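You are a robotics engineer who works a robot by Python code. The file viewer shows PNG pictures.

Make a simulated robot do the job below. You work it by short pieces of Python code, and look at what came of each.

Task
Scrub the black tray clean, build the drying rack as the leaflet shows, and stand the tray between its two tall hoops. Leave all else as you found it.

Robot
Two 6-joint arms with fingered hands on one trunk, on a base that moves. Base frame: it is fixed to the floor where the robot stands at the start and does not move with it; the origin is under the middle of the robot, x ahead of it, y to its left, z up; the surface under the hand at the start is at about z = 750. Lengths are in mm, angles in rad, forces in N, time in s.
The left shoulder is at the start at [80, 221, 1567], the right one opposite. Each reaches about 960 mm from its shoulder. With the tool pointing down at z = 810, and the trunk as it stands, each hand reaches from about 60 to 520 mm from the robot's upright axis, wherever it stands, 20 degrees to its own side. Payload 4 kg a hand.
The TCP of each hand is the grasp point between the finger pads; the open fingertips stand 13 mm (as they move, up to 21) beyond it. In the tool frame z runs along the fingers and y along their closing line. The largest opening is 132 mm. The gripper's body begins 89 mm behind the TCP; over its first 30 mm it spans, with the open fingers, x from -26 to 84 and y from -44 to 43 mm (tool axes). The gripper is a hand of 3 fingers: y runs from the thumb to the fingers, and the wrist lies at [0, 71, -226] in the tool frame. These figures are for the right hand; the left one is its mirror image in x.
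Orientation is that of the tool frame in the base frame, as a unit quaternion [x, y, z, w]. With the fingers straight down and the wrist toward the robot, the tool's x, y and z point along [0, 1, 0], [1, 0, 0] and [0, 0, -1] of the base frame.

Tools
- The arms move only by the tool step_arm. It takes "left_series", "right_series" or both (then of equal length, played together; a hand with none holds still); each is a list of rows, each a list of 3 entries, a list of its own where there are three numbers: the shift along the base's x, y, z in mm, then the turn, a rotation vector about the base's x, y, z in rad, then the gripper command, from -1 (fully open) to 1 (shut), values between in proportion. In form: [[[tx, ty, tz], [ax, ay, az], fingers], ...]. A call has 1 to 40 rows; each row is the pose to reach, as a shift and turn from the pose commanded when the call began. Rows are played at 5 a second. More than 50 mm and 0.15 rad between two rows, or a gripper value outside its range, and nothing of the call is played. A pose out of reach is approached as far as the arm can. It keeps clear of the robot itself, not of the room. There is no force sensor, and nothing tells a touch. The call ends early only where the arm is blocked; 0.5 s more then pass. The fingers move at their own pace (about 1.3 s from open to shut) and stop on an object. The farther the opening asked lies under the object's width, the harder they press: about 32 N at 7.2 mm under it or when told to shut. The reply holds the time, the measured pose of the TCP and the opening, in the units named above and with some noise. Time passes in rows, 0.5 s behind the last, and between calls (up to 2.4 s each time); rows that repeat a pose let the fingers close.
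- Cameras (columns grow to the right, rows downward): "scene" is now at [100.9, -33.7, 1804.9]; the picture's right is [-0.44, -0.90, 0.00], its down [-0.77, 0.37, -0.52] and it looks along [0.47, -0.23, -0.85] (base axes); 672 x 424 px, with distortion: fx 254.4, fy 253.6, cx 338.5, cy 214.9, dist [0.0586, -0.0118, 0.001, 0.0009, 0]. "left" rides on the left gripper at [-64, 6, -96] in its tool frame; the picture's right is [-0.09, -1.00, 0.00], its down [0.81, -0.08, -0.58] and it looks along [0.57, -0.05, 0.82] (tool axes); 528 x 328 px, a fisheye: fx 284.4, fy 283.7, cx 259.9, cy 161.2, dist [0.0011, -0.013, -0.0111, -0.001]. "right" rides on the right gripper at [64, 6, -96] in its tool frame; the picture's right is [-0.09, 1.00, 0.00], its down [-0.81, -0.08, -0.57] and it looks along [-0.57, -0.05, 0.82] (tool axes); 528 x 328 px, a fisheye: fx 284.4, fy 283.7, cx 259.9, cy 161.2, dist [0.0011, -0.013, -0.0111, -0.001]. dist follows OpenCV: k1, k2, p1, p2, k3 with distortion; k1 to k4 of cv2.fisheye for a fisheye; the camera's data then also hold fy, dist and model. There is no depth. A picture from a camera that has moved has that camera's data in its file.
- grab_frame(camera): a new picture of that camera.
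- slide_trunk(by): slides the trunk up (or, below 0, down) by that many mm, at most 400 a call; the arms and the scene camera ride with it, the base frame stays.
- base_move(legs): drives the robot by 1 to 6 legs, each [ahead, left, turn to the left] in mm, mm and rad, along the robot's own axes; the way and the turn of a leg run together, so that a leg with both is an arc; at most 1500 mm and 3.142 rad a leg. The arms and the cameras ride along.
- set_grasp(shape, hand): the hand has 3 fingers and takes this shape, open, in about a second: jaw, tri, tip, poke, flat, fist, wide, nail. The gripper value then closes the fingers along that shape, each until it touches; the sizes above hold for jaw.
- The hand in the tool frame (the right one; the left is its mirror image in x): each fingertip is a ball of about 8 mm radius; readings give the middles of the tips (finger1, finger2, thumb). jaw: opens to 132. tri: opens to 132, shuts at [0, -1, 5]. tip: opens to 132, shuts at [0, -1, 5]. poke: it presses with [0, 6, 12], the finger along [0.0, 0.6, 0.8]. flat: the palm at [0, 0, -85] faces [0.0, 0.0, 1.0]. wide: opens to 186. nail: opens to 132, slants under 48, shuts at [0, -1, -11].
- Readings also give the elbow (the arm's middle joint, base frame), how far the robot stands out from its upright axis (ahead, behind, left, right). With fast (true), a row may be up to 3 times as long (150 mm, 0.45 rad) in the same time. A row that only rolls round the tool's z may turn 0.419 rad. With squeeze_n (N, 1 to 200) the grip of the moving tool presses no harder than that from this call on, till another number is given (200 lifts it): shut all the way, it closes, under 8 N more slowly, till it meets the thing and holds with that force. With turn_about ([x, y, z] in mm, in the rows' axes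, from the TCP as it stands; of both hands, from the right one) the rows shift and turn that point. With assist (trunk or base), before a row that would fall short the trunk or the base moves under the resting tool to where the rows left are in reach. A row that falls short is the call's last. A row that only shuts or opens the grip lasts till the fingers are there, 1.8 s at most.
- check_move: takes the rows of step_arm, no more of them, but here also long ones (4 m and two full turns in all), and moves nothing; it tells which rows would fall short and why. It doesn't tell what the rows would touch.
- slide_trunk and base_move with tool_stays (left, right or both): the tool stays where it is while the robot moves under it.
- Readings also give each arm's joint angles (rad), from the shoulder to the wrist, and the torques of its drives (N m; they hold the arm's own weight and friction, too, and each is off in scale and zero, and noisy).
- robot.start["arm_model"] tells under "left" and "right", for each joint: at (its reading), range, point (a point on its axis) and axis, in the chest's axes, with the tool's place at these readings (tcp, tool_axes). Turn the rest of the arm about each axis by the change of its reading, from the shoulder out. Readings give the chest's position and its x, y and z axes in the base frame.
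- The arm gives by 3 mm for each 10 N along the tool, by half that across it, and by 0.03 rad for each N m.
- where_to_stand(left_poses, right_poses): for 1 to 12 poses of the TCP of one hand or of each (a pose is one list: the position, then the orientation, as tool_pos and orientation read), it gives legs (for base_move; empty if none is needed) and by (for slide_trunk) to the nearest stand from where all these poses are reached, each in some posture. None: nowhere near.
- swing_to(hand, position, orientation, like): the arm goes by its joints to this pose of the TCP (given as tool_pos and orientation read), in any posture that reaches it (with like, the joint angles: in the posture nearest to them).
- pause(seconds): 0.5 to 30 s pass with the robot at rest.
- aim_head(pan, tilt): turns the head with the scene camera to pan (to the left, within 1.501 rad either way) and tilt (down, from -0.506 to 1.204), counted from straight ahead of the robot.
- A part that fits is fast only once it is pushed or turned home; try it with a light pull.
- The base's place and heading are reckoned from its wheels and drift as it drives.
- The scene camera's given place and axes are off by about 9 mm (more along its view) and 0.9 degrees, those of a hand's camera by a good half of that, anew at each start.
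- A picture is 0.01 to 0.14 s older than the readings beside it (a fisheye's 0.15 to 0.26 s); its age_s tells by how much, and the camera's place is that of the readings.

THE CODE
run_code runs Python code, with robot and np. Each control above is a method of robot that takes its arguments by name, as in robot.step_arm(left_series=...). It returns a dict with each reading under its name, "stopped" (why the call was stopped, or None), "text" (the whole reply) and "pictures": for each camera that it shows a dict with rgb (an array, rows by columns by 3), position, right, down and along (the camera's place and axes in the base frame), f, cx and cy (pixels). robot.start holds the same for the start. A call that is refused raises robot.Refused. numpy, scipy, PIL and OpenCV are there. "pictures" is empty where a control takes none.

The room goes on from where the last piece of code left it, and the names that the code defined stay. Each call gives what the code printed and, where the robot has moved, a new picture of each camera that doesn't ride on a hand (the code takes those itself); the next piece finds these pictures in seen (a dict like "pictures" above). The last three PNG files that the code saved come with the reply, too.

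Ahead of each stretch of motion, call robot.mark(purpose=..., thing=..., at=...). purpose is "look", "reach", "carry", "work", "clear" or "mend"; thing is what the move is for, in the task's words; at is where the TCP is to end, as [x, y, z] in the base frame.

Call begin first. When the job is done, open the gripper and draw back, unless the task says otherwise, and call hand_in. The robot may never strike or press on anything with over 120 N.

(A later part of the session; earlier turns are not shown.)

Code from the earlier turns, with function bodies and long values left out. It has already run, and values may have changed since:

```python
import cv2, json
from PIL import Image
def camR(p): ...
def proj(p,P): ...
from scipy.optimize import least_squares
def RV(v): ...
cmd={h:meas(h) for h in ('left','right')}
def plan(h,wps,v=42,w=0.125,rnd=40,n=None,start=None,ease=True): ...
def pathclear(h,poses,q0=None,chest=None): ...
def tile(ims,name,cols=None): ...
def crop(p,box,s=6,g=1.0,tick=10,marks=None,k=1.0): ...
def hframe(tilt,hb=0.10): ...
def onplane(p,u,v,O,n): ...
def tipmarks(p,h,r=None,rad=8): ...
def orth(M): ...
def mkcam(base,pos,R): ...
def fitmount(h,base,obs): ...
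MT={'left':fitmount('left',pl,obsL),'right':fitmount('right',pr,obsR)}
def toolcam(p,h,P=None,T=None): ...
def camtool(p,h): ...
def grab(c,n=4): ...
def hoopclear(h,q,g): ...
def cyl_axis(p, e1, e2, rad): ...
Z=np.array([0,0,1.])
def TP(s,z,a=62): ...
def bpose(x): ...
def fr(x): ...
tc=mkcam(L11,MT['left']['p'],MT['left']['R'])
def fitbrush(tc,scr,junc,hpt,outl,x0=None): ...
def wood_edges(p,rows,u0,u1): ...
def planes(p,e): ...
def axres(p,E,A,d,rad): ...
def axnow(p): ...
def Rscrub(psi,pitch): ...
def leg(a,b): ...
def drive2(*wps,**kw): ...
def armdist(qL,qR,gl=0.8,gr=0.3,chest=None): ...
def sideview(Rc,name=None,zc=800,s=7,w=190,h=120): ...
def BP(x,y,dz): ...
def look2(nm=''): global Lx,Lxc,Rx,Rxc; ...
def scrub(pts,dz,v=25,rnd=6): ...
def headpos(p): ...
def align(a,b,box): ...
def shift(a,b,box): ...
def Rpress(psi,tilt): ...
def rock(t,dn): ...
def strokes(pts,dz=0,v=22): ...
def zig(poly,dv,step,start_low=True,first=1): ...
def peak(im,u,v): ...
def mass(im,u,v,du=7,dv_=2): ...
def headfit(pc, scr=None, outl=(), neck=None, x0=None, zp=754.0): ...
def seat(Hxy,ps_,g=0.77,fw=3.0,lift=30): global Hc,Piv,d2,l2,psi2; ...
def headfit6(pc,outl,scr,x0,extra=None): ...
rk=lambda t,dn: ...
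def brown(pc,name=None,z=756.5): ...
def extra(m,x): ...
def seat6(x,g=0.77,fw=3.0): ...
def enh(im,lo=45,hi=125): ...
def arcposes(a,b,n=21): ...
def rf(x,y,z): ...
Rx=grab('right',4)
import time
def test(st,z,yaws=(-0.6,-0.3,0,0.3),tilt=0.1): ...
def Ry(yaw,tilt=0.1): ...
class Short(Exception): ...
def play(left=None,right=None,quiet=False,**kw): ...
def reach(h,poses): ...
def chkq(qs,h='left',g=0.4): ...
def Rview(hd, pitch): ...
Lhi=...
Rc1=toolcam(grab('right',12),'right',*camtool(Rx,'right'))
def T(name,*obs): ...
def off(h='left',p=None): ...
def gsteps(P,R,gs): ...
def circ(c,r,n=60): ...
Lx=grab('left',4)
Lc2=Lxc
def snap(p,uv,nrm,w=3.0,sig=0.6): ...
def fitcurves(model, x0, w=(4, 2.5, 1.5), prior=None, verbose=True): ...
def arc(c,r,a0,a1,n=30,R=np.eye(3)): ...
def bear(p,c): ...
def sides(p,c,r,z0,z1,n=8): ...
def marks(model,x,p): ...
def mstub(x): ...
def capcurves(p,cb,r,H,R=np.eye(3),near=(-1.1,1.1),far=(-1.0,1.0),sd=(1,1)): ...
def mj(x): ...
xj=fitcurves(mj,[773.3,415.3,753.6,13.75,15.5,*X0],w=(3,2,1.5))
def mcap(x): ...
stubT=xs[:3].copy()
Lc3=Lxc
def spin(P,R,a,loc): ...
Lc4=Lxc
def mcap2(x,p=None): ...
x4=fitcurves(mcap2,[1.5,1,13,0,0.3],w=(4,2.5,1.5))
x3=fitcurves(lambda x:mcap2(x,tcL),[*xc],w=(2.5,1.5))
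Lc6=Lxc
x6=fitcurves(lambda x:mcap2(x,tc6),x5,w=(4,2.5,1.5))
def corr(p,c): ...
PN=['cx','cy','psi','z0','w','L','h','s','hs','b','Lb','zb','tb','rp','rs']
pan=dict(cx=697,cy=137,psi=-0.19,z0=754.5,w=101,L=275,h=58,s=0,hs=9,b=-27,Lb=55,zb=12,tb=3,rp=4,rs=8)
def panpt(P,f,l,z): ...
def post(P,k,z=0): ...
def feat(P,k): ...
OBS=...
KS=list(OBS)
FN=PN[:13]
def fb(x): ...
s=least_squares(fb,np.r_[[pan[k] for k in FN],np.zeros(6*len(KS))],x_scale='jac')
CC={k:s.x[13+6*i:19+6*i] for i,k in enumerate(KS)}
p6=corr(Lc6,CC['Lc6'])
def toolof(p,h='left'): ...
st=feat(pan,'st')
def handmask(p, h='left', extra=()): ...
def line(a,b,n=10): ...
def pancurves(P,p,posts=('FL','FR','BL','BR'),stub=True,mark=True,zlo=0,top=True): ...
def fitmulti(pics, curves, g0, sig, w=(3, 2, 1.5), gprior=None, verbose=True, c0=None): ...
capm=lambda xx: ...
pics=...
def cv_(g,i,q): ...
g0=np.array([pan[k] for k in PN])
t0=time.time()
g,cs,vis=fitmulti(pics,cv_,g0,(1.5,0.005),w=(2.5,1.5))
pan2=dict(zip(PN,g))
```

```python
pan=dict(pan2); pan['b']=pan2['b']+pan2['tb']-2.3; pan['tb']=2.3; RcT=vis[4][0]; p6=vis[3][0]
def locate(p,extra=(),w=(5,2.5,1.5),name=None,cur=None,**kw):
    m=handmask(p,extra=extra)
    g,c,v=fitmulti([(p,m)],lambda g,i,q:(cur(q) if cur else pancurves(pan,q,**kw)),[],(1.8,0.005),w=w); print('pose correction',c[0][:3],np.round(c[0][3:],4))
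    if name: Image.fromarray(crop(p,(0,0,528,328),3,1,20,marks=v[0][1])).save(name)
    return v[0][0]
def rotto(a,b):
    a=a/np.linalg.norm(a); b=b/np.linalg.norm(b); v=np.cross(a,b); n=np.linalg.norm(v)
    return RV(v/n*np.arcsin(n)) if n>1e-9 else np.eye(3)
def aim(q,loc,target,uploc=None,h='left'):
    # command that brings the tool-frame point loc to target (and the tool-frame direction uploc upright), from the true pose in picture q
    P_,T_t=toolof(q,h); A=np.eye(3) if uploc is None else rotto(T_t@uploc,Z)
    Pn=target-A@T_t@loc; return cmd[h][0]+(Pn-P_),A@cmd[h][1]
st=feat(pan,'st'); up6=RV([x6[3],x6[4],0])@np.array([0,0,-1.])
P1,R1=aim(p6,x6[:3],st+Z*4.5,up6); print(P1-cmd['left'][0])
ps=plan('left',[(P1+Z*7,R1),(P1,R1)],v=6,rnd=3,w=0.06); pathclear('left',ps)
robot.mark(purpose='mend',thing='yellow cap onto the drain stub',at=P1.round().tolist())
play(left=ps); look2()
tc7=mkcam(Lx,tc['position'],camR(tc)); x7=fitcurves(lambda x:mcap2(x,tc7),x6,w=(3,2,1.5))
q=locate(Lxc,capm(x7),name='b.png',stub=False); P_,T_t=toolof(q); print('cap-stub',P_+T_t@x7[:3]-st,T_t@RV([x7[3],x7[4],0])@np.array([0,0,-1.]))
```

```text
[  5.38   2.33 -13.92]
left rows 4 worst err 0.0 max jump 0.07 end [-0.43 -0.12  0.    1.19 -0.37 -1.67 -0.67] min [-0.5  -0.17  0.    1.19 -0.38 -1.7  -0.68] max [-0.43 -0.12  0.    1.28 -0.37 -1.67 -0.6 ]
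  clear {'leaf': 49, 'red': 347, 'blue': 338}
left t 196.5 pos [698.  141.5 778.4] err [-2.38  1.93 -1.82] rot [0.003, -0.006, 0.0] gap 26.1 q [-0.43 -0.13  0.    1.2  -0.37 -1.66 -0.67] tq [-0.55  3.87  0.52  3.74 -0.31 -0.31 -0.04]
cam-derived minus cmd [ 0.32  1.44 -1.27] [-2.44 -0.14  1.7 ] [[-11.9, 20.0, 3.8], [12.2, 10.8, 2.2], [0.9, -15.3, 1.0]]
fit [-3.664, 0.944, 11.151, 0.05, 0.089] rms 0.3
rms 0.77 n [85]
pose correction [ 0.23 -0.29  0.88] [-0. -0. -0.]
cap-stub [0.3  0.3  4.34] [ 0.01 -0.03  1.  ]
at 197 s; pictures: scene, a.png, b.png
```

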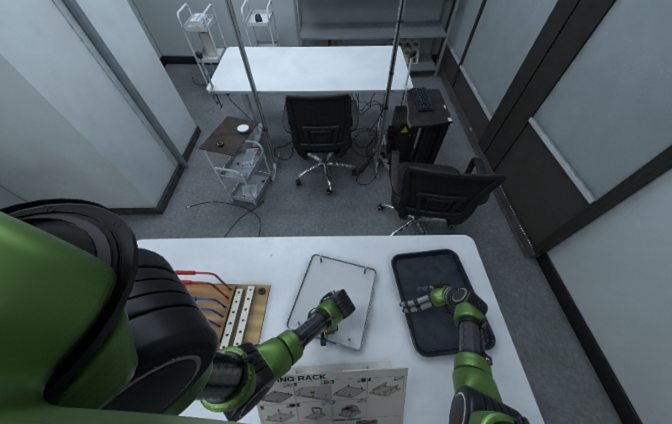

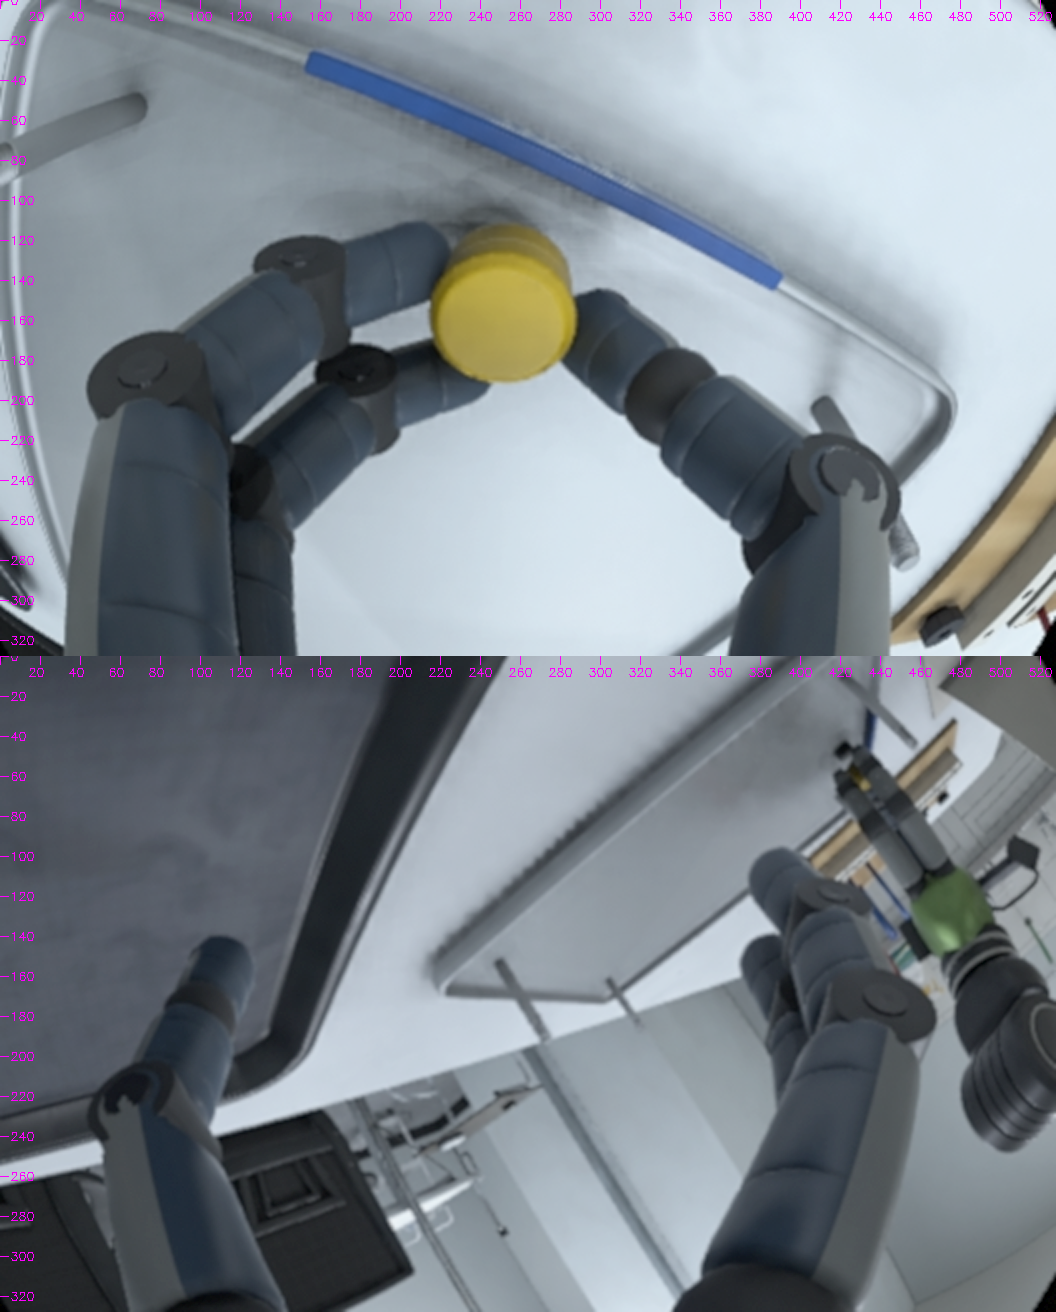

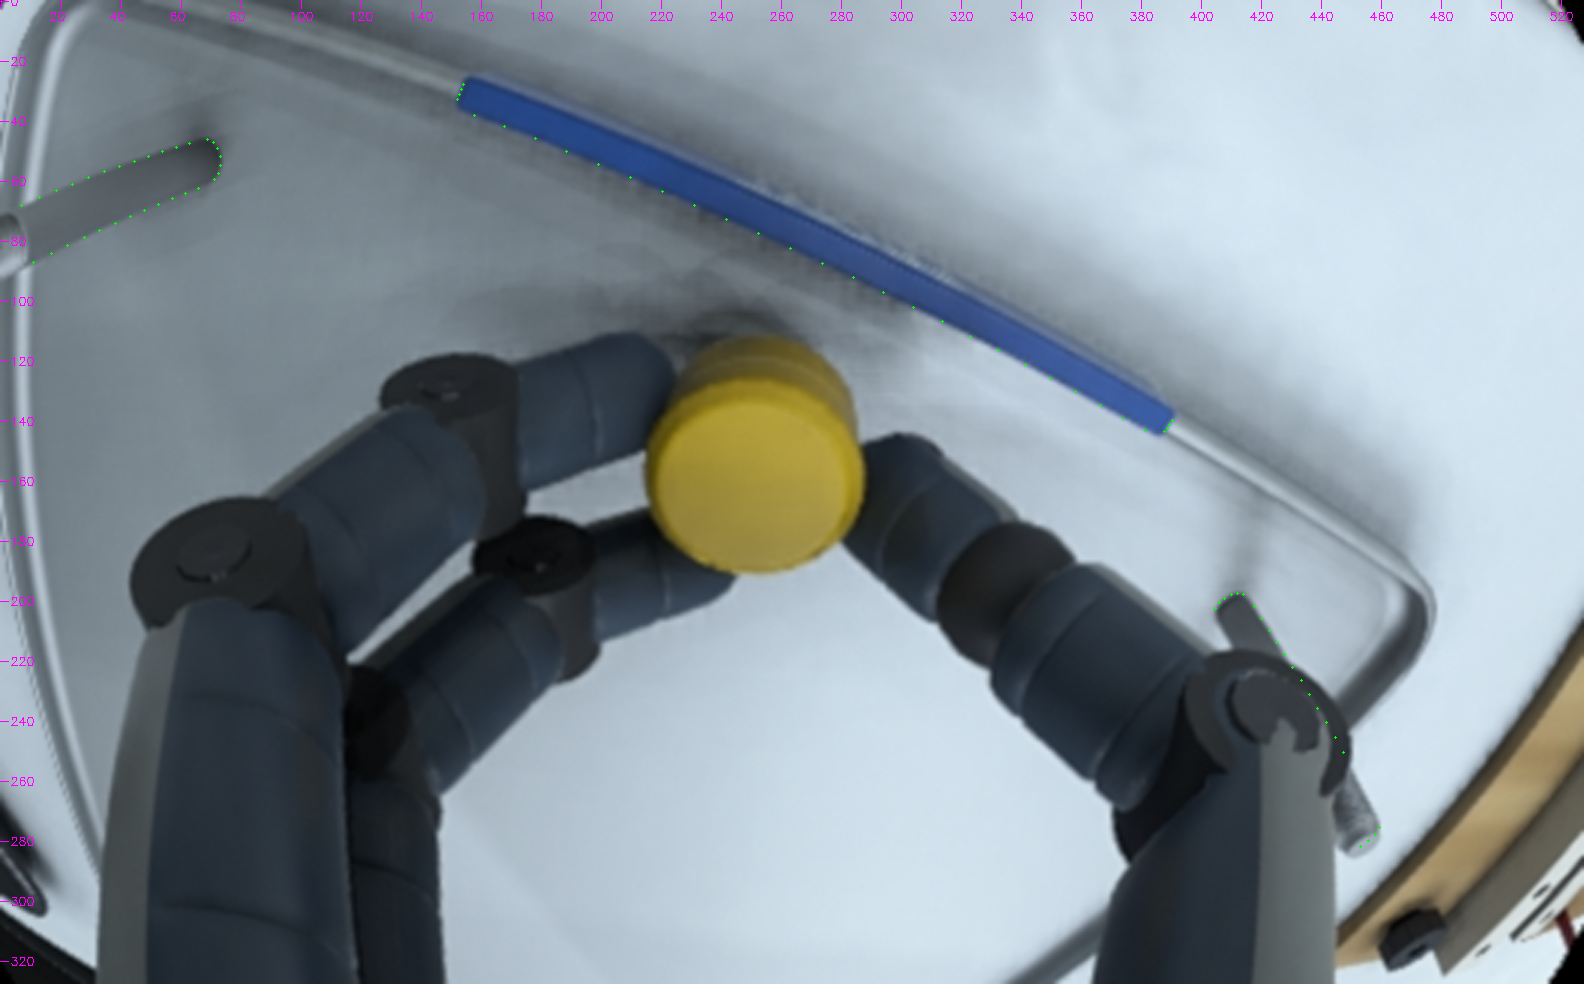

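```python
P2=P1+np.array([-0.2,-0.2,0])
robot.mark(purpose='work',thing='yellow cap onto the drain stub',at=(P2-Z*12).round().tolist())
play(left=[(P2-Z*d,R1,0.6) for d in (2,4.5,7,9.5,11.5)]); look2()
tc8=mkcam(Lx,tc['position'],camR(tc)); x8=fitcurves(lambda x:mcap2(x,tc8),x7,w=(4,2.5,1.5))
q=locate(Lxc,capm(x8),stub=False,top=False); P_,T_t=toolof(q); print('cap-stub',P_+T_t@x8[:3]-st,T_t@RV([x8[3],x8[4],0])@np.array([0,0,-1.]))
tile([crop(Lx,(190,90,320,200),6,1,10,marks=marks(lambda x:mcap2(x,tc8),x8,tc8)),crop(Rx,(400,25,450,75),12,.7,10)],'b.png',2)
```

```text
left t 198.0 pos [700.4 140.  769.8] err [0.22 0.63 1.08] rot [0.002, -0.008, 0.0] gap 26.6 q [-0.43 -0.12  0.    1.15 -0.37 -1.62 -0.65] tq [-0.04  2.43  0.63  2.97 -0.16 -0.23 -0.07]
cam-derived minus cmd [ 0.72  1.72 -0.7 ] [-2.64 -0.23  1.63] [[-11.9, 20.0, 3.8], [12.2, 10.8, 2.2], [0.9, -15.3, 1.0]]
fit [-3.016, 1.044, 10.451, 0.056, 0.179] rms 0.28
rms 0.67 n [75]
pose correction [ 0.78 -0.22  0.15] [-0.01 -0.   -0.  ]
cap-stub [ 1.81  0.33 -6.68] [-0.08 -0.05  1.  ]
at 198 s; pictures: scene, a.png, b.png
```

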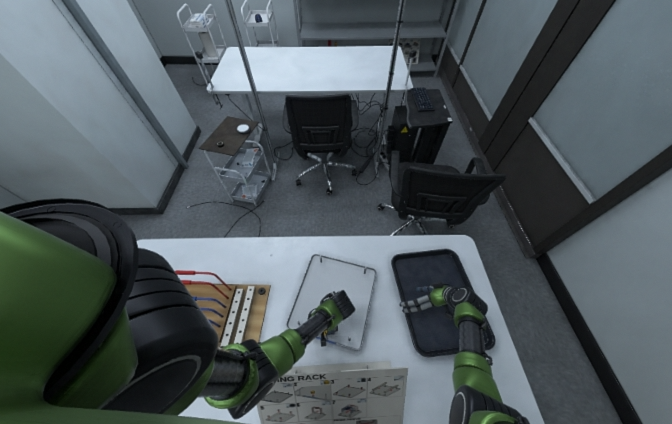

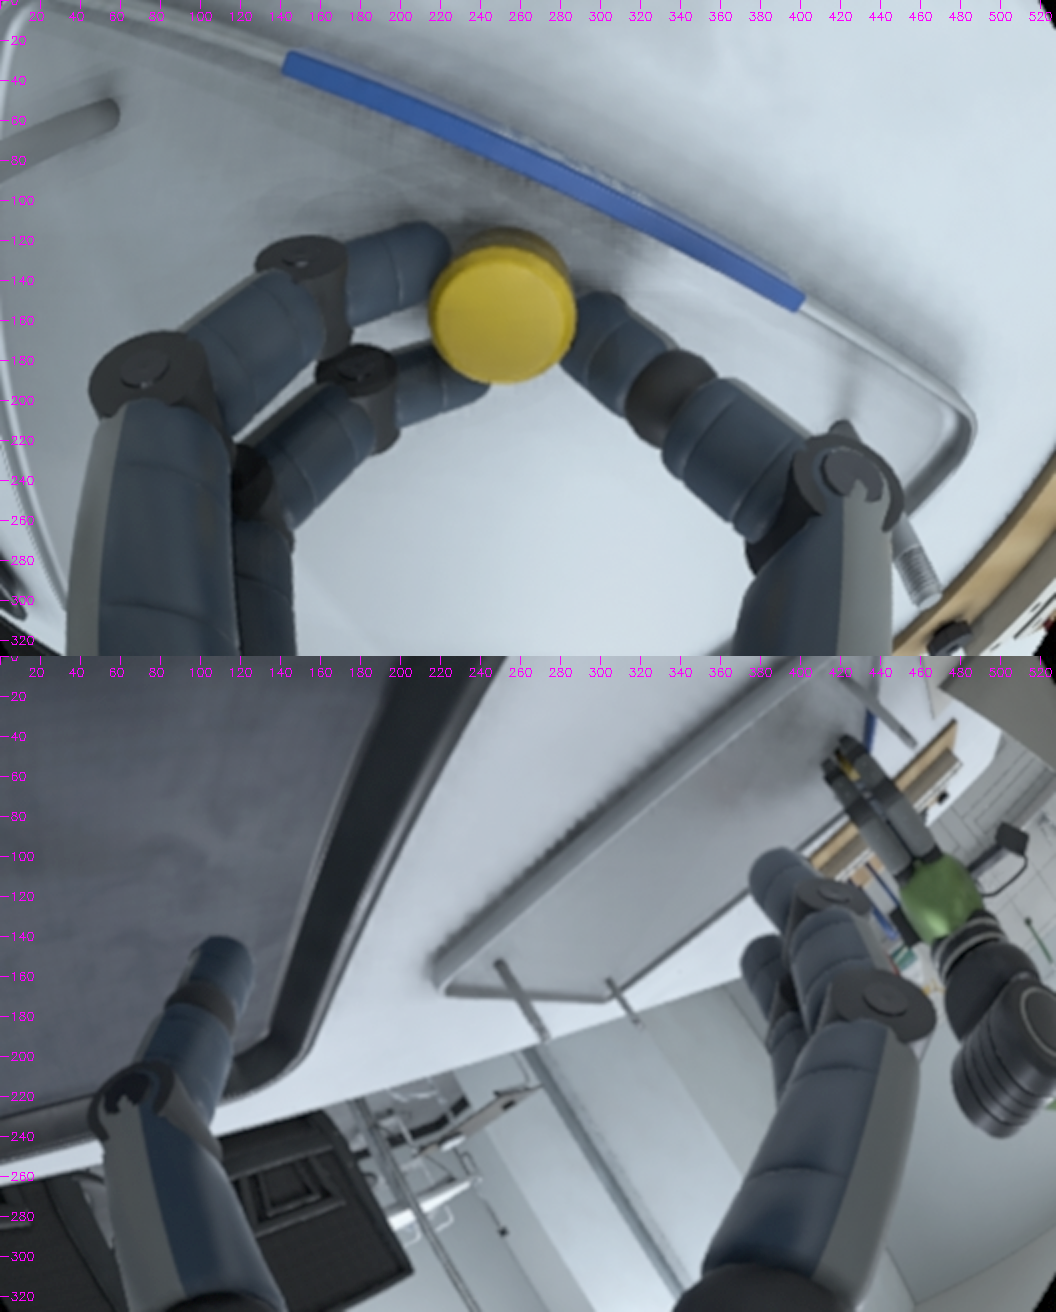

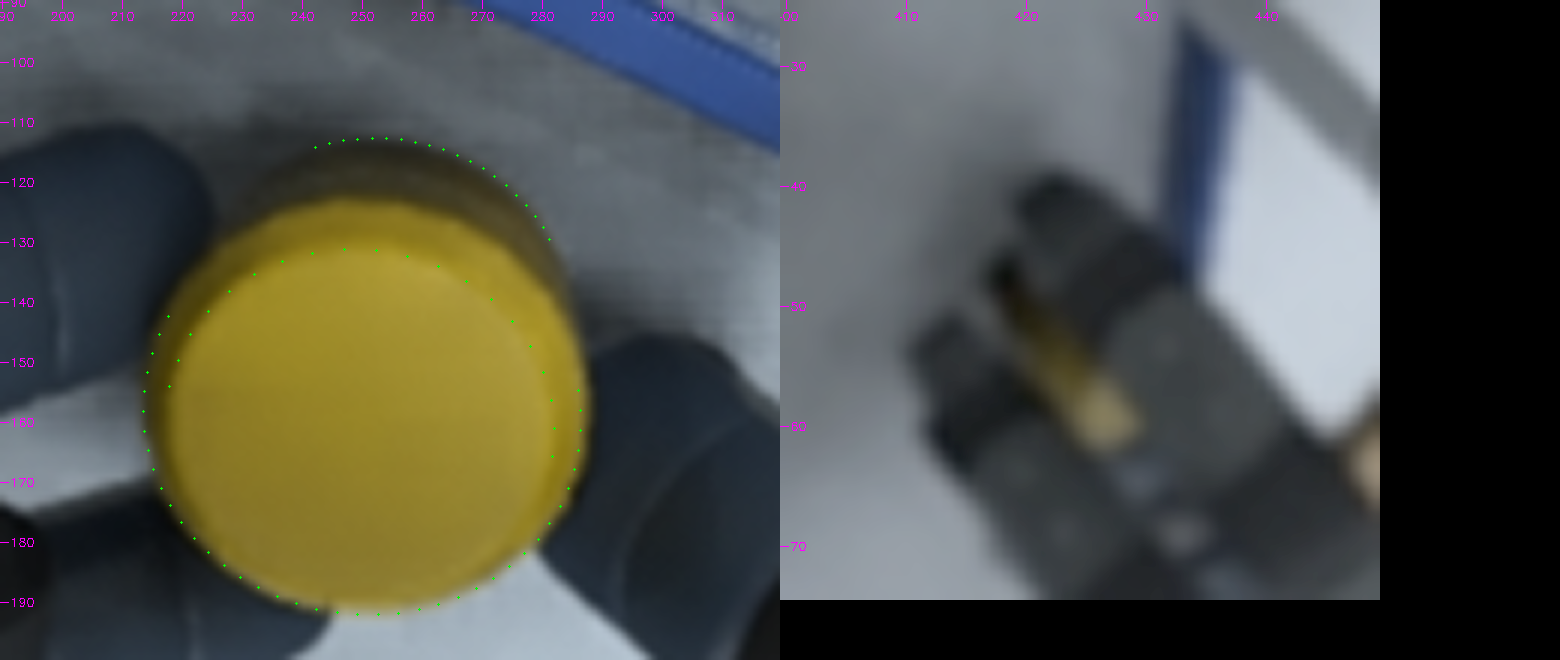

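```python
P3=cmd['left'][0].copy(); Rpr=Ry(0.2,0.0)
robot.mark(purpose='work',thing='press the yellow cap home',at=(P3+Z*30).round().tolist())
ps=[(P3,R1,0.52),(P3+Z*1,R1,0.38),(P3+Z*3,R1,0.36)]
ps+=plan('left',[(P3+Z*20,R1,0.38),(P3+Z*31+np.array([-4,-1,0]),Rpr,0.6)],v=12,start=ps[-1],rnd=6)
play(left=ps); look2()
q=locate(Lxc,stub=False,top=False)
def mcapw(x,p):
    R=RV([x[3],x[4],0]); cb=x[:3]; r,H=xj[3],xj[4]; up=R[:,2]; loc=R.T@(p['position']-cb); b=np.arctan2(loc[1],loc[0])
    return [(p,arc(cb,r,b-1.1,b+1.1,20,R)),(p,arc(cb+up*H,r,b+1.2,b+2*np.pi-1.2,40,R)),(p,arc(cb+up*(H+1.2),11.6,b-1.5,b+1.5,20,R))]
xw=fitcurves(lambda x:mcapw(x,q),[*st[:2],pan['z0']+1,0,0],w=(5,3,1.5)); print(xw[:3]-panpt(pan,0,0,0))
Rx12=grab('right',12)
tile([crop(Lx,(190,60,320,170),6,1,10,marks=marks(lambda x:mcapw(x,q),xw,q)),crop(Rx12,(400,25,450,75),12,.7,10)],'b.png',2)
```

```text
left t 200.3 pos [697.1 140.6 798.9] err [ 0.92  2.23 -0.82] rot [-0.004, -0.002, 0.002] gap 23.3 q [-0.5  -0.2   0.    1.33 -0.38 -1.72 -0.54] tq [ 0.03  2.56  0.58  4.31 -0.25 -0.34 -0.05]
cam-derived minus cmd [ 0.89  1.95 -0.8 ] [-2.25 -0.14  1.6 ] [[-12.0, 16.2, 2.7], [11.6, 16.5, 3.5], [-0.1, -14.5, 1.7]]
rms 0.37 n [75]
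pose correction [ 0.78  0.1  -1.72] [-0.01 -0.   -0.  ]
fit [699.37, 138.231, 754.26, -0.056, -0.128] rms 0.67
[ 3.14  0.16 -4.15]
at 200 s; pictures: scene, a.png, b.png
```

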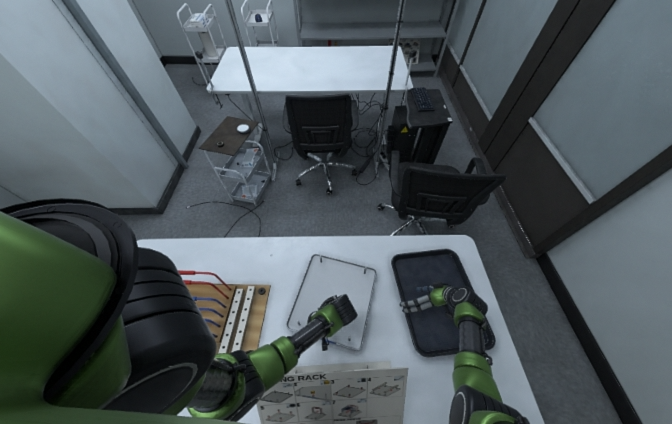

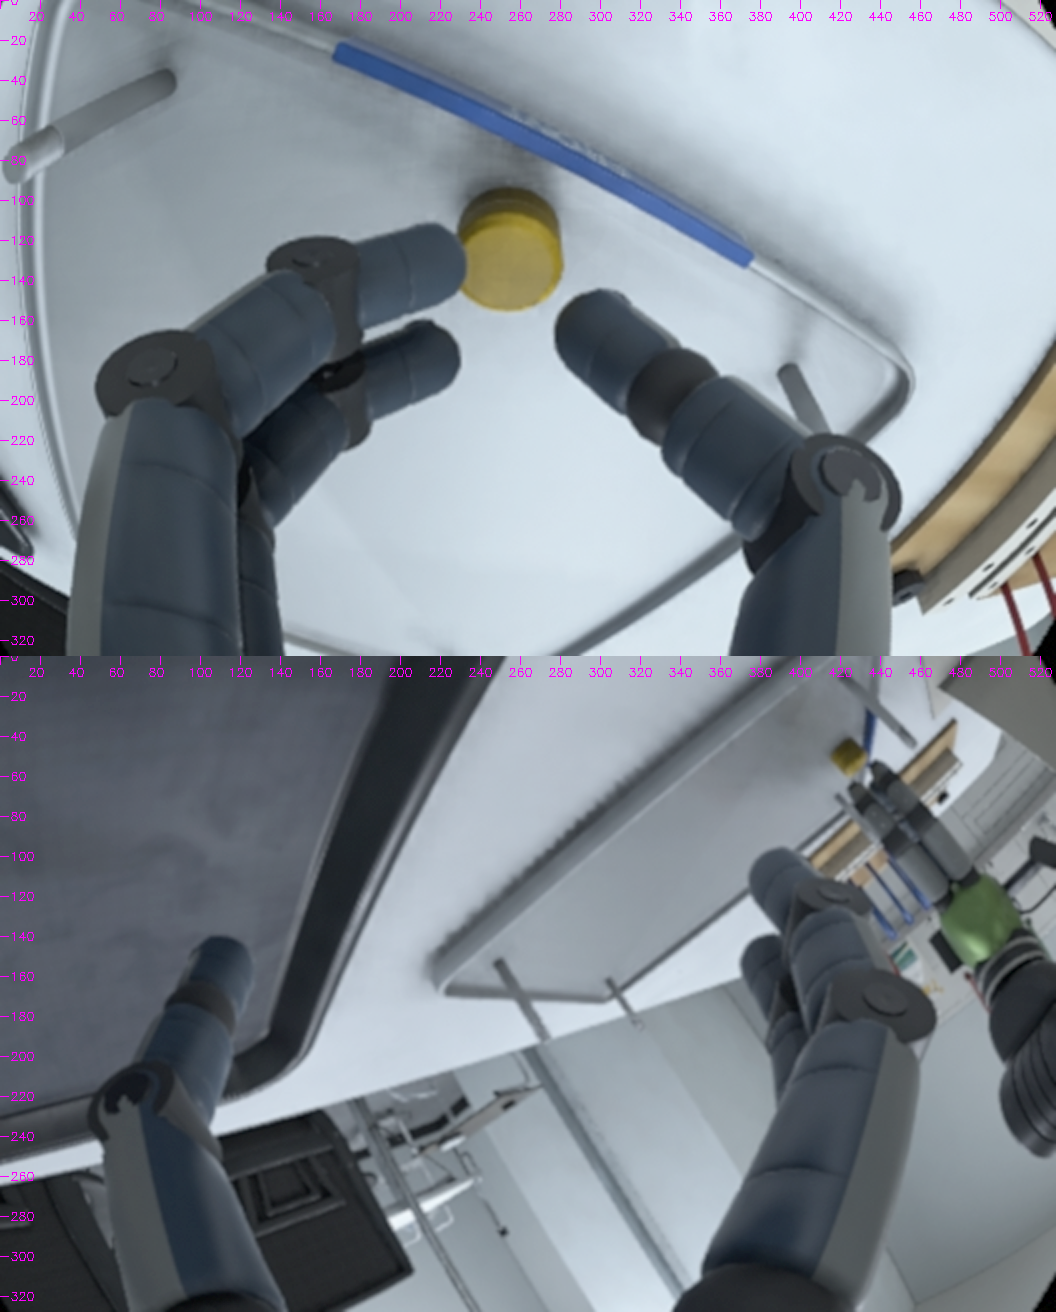

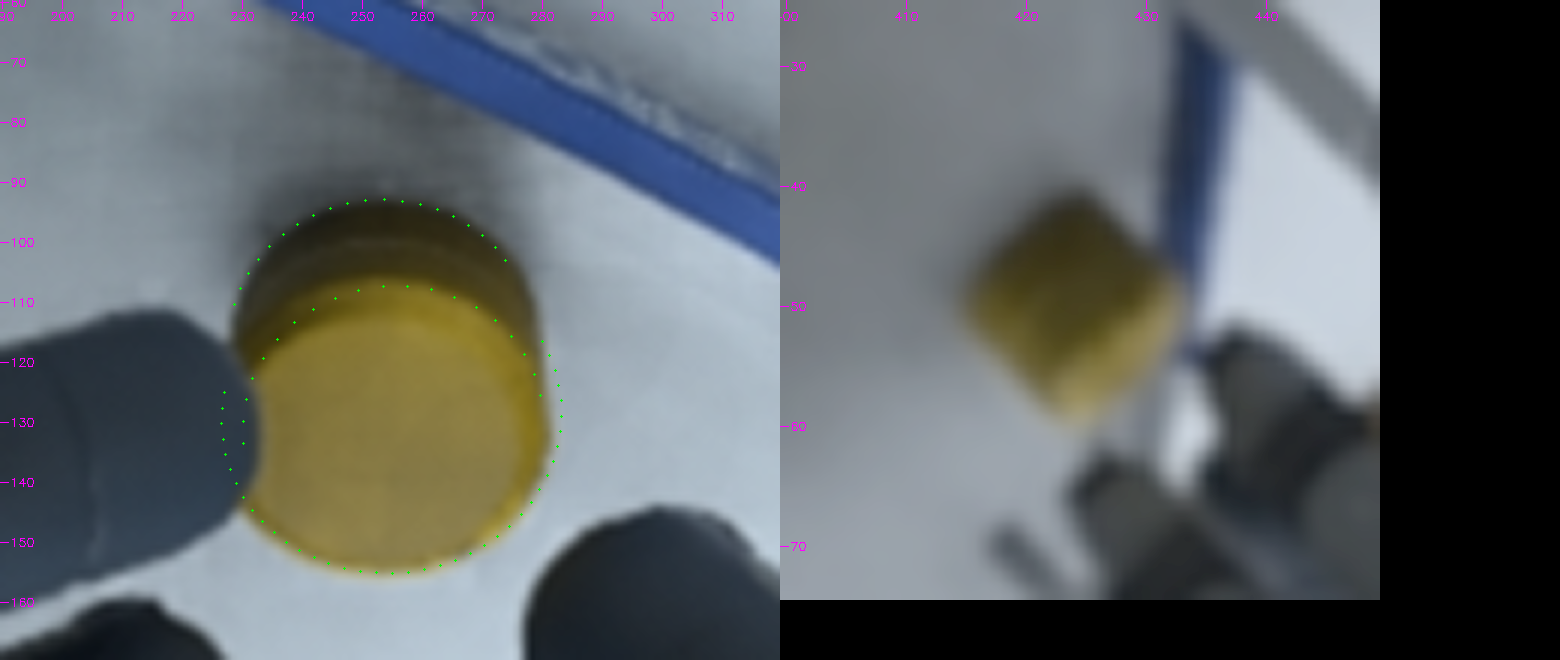

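```python
def rcam(n=12):
    p=grab('right',n); q=dict(RcT); q['rgb']=p['rgb']; q['r']=p['r']
    s=np.mean([shift(RcT['rgb'],p['rgb'],b) for b in ((120,170,170,215),(195,5,240,60),(205,145,240,175))],0)
    q['cx']=RcT['cx']+s[0]; q['cy']=RcT['cy']+s[1]; return q
def mcap3(x,p,r):
    o=mcapw(x,p); o[1]=(p,o[1][1][8:]); cb=x[:3]; b=bear(r,cb)
    return o+[(r,arc(cb,13.3,b-1.2,b+1.2,10)),(r,arc(cb+Z*17.3,13.3,b+1.9,b+4.4,10))]+[(r,C) for C in sides(r,cb,13.3,cb[2]+2,cb[2]+15,6)]
rq=rcam()
xw=fitcurves(lambda x:mcap3(x,q,rq),[*st[:2],pan['z0']+1.5,0,0],w=(2,1.5,1.2),prior=lambda x:[x[3]*30,x[4]*30]); print(xw[:3]-panpt(pan,0,0,0))
tile([crop(Lx,(190,60,320,170),6,1,10,marks=marks(lambda x:mcap3(x,q,rq),xw,q)),crop(rq,(400,25,450,75),12,.7,10,marks=marks(lambda x:mcap3(x,q,rq),xw,rq))],'b.png',2)
capL,capR=q,rq
```

```text
fit [696.353, 138.417, 757.452, 0.005, 0.043] rms 0.68
[ 0.12  0.35 -0.95]
at 200 s; pictures: b.png
```

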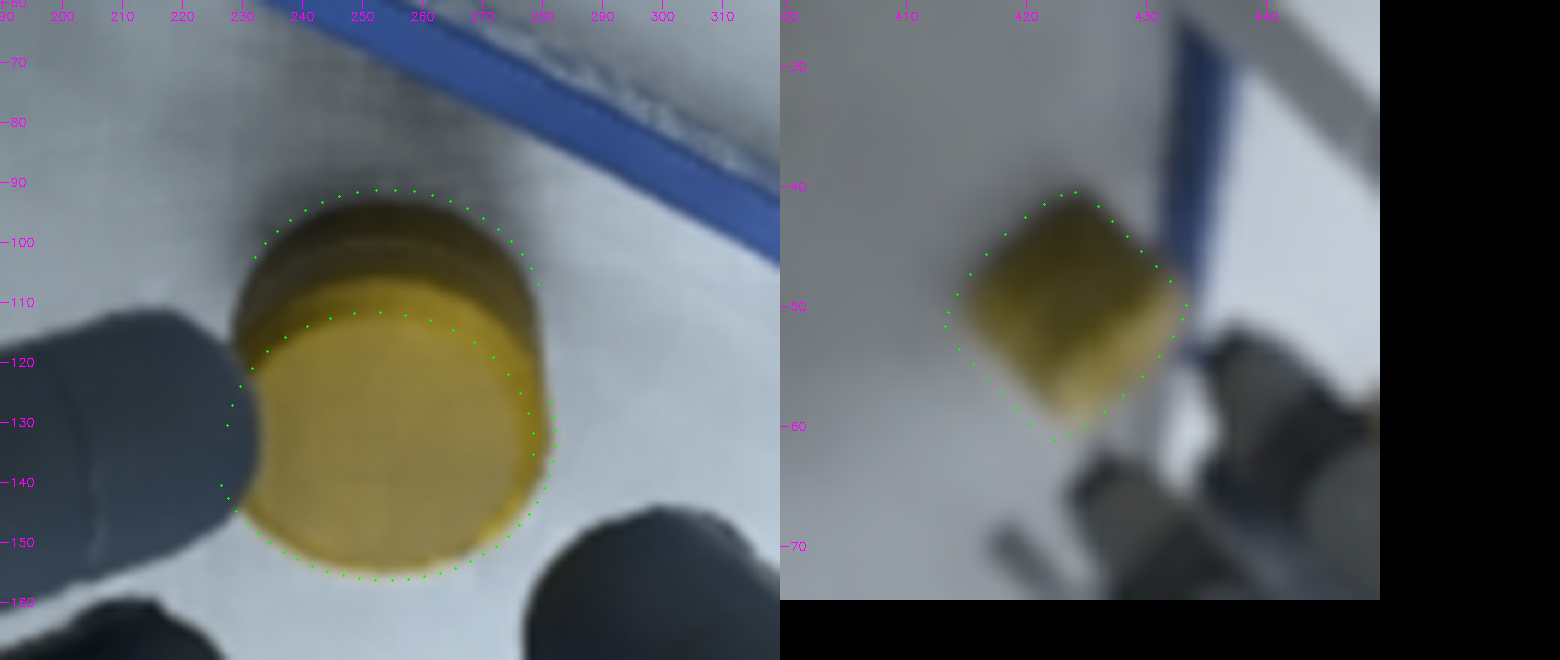

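```python
def mcap4(x,p,r_):
    cb=x[:3]; r,H=x[3:5]; b=bear(p,cb); b2=bear(r_,cb)
    return [(p,arc(cb,r,b-1.1,b+1.1,20)),(p,arc(cb+Z*H,r,b+2.3,b+2*np.pi-1.2,40)),(r_,arc(cb,r,b2-1.2,b2+1.2,10)),(r_,arc(cb+Z*(H+1),r-1,b2+1.9,b2+4.4,10))]+[(r_,C) for C in sides(r_,cb,r,cb[2]+2,cb[2]+14,6)]
xw=fitcurves(lambda x:mcap4(x,q,rq),[*st[:2],pan['z0'],12.5,16.3],w=(2,1.5,1.2)); print(xw[:3]-panpt(pan,0,0,0))
ztop=xw[2]+xw[4]+1.3
P_,T_t=toolof(q); print(P_,ztop)
Pp,_=aim(q,np.array([0,3.2,12.3]),np.r_[st[:2],ztop]); print(Pp-cmd['left'][0])
ps=[(Pp+Z*5,Rpr,0.85),(Pp+Z*3.5,Rpr,1.0),(Pp+Z*1,Rpr,1.0)]+[(Pp-Z*d,Rpr,1.0) for d in (2,5,8,11)]
robot.mark(purpose='work',thing='press the yellow cap home',at=(Pp-Z*4).round().tolist())
play(left=ps); look2(); rq2=rcam()
tile([crop(Lx,(190,80,320,200),5,1,10),crop(rq,(400,25,450,75),12,.7,10),crop(rq2,(400,25,450,75),12,.7,10)],'b.png',3)
```

```text
fit [695.896, 138.166, 758.883, 12.464, 17.475] rms 0.38
[-0.33  0.1   0.48]
[698.01 139.81 797.2 ] 777.6577080356778
[-2.5   1.5  -7.27]
left t 202.3 pos [691.8 143.  788.7] err [-1.89  3.13  7.25] rot [0.007, -0.007, 0.004] gap 0.4 q [-0.51 -0.18  0.    1.28 -0.38 -1.69 -0.52] tq [-1.05  2.86  0.61  1.68  1.15  2.28  0.06]
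cam-derived minus cmd [0.71 2.82 6.07] [-2.9   0.69  3.03] [[-12.2, 2.3, 4.1], [11.2, 2.5, 4.6], [-0.4, -5.0, 3.1]]
at 202 s; pictures: scene, a.png, b.png
```

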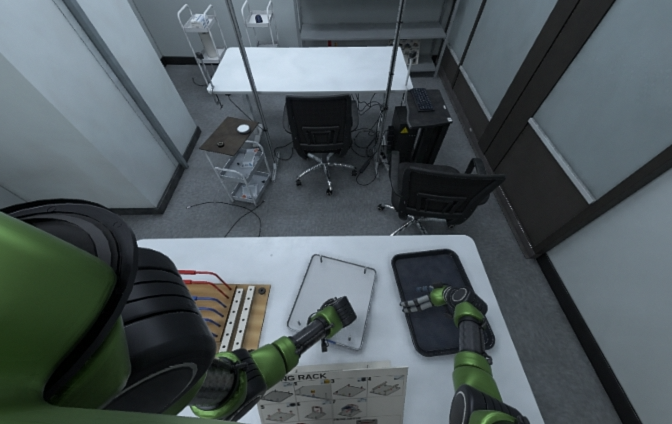

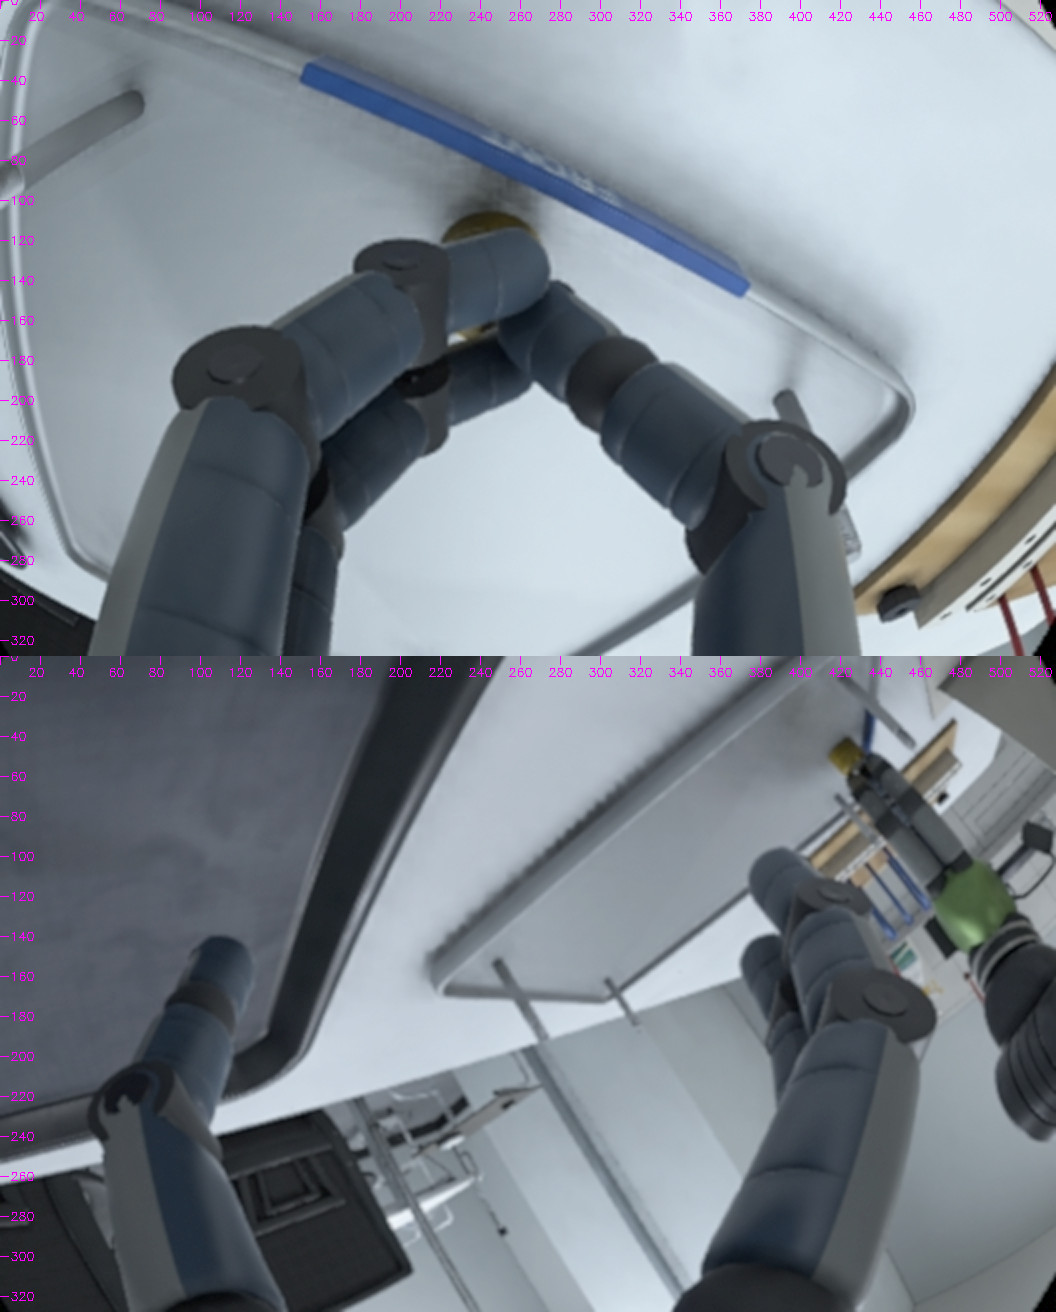

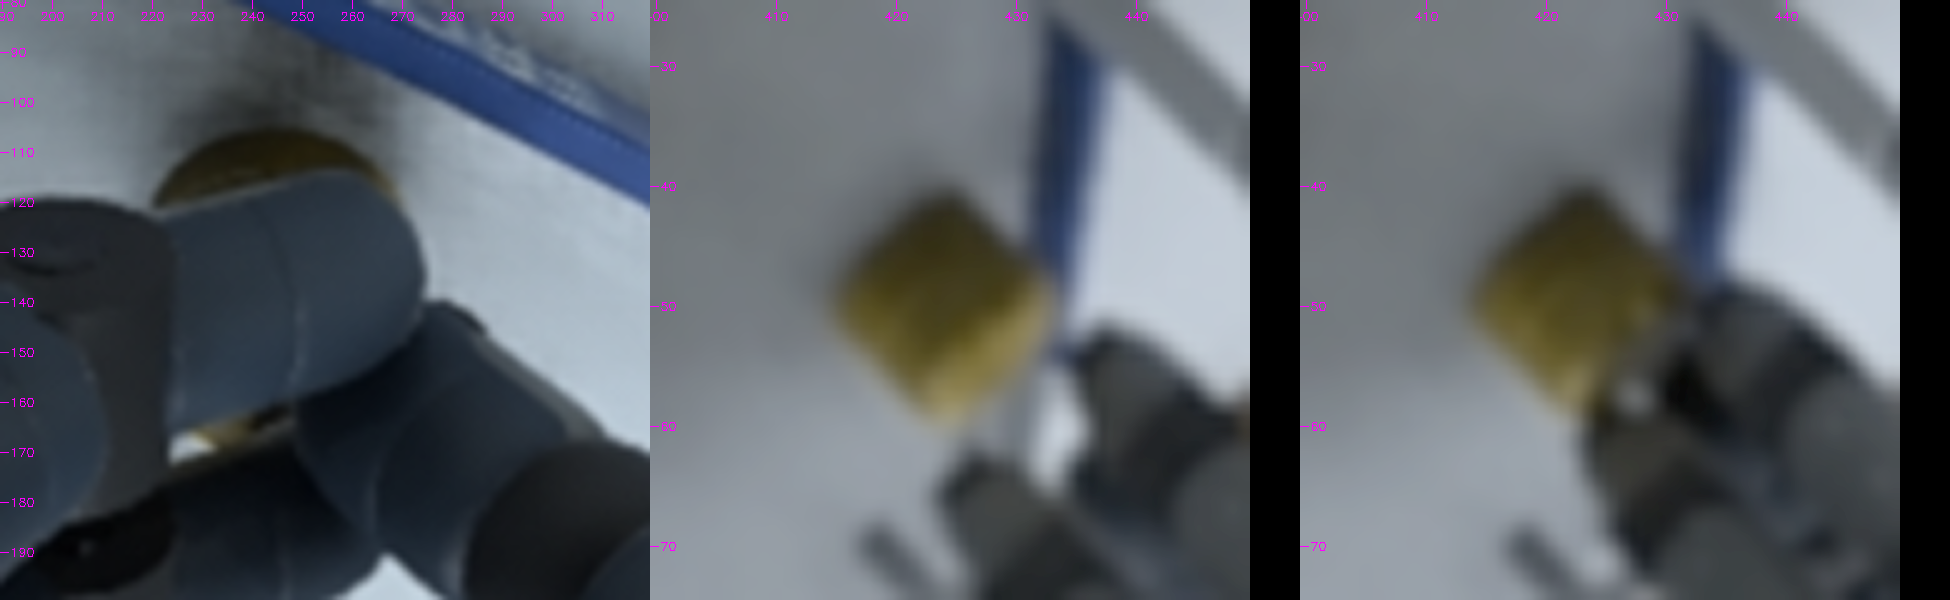

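```python
Pg,_=aim(q,np.array([0,1.2,0]),np.r_[st[:2],775.5]); Pg=Pg+(Pp-(cmd['left'][0]+Z*11))*0
# aim() refers to the command at the time of picture q
cq=np.array([696.18,138.37,799.72]); P_,T_t=toolof(q); Pg=cq+(np.r_[st[:2],775.5]-T_t@np.array([0,1.2,0])-P_); print(Pg,Pp)
ps=[(Pp-Z*3,Rpr,1.0),(Pp+Z*3,Rpr,0.8),(Pp+Z*3,Rpr,0.5),(Pg+Z*15,Rpr,0.45),(Pg+Z*8,Rpr,0.45),(Pg+Z*2,Rpr,0.45),(Pg,Rpr,0.5),(Pg,Rpr,0.58),(Pg,Rpr,0.65),(Pg,Rpr,0.7),(Pg+Z*2,Rpr,0.7),(Pg+Z*4,Rpr,0.7),(Pg+Z*6,Rpr,0.7)]
robot.mark(purpose='work',thing='light pull on the yellow cap',at=(Pg+Z*6).round().tolist())
play(left=ps); look2(); rq3=rcam()
tile([crop(Lx,(190,80,320,200),5,1,10),crop(rq,(395,0,465,75),8,.7,10),crop(rq3,(395,0,465,75),8,.7,10)],'b.png',3)
print(shift(rq['rgb'],rq3['rgb'],(408,0,428,22)),rq3['cx']-rq['cx'],rq3['cy']-rq['cy'])
```

```text
[694.13 137.81 778.01] [693.69 139.87 792.45]
left t 206.8 pos [694.1 139.4 783.4] err [-0.03  1.59 -0.61] rot [-0.001, -0.006, 0.002] gap 17.0 q [-0.51 -0.17  0.    1.26 -0.37 -1.68 -0.51] tq [-0.45  2.57  0.64  3.91 -0.13 -0.16 -0.05]
cam-derived minus cmd [ 0.07  2.01 -1.29] [-0.71  1.59  2.08] [[-12.9, 13.3, 4.0], [12.1, 15.4, 3.5], [0.2, -15.3, 2.7]]
[-0.12  0.23] -0.18701172 0.099823
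at 207 s; pictures: scene, a.png, b.png
```

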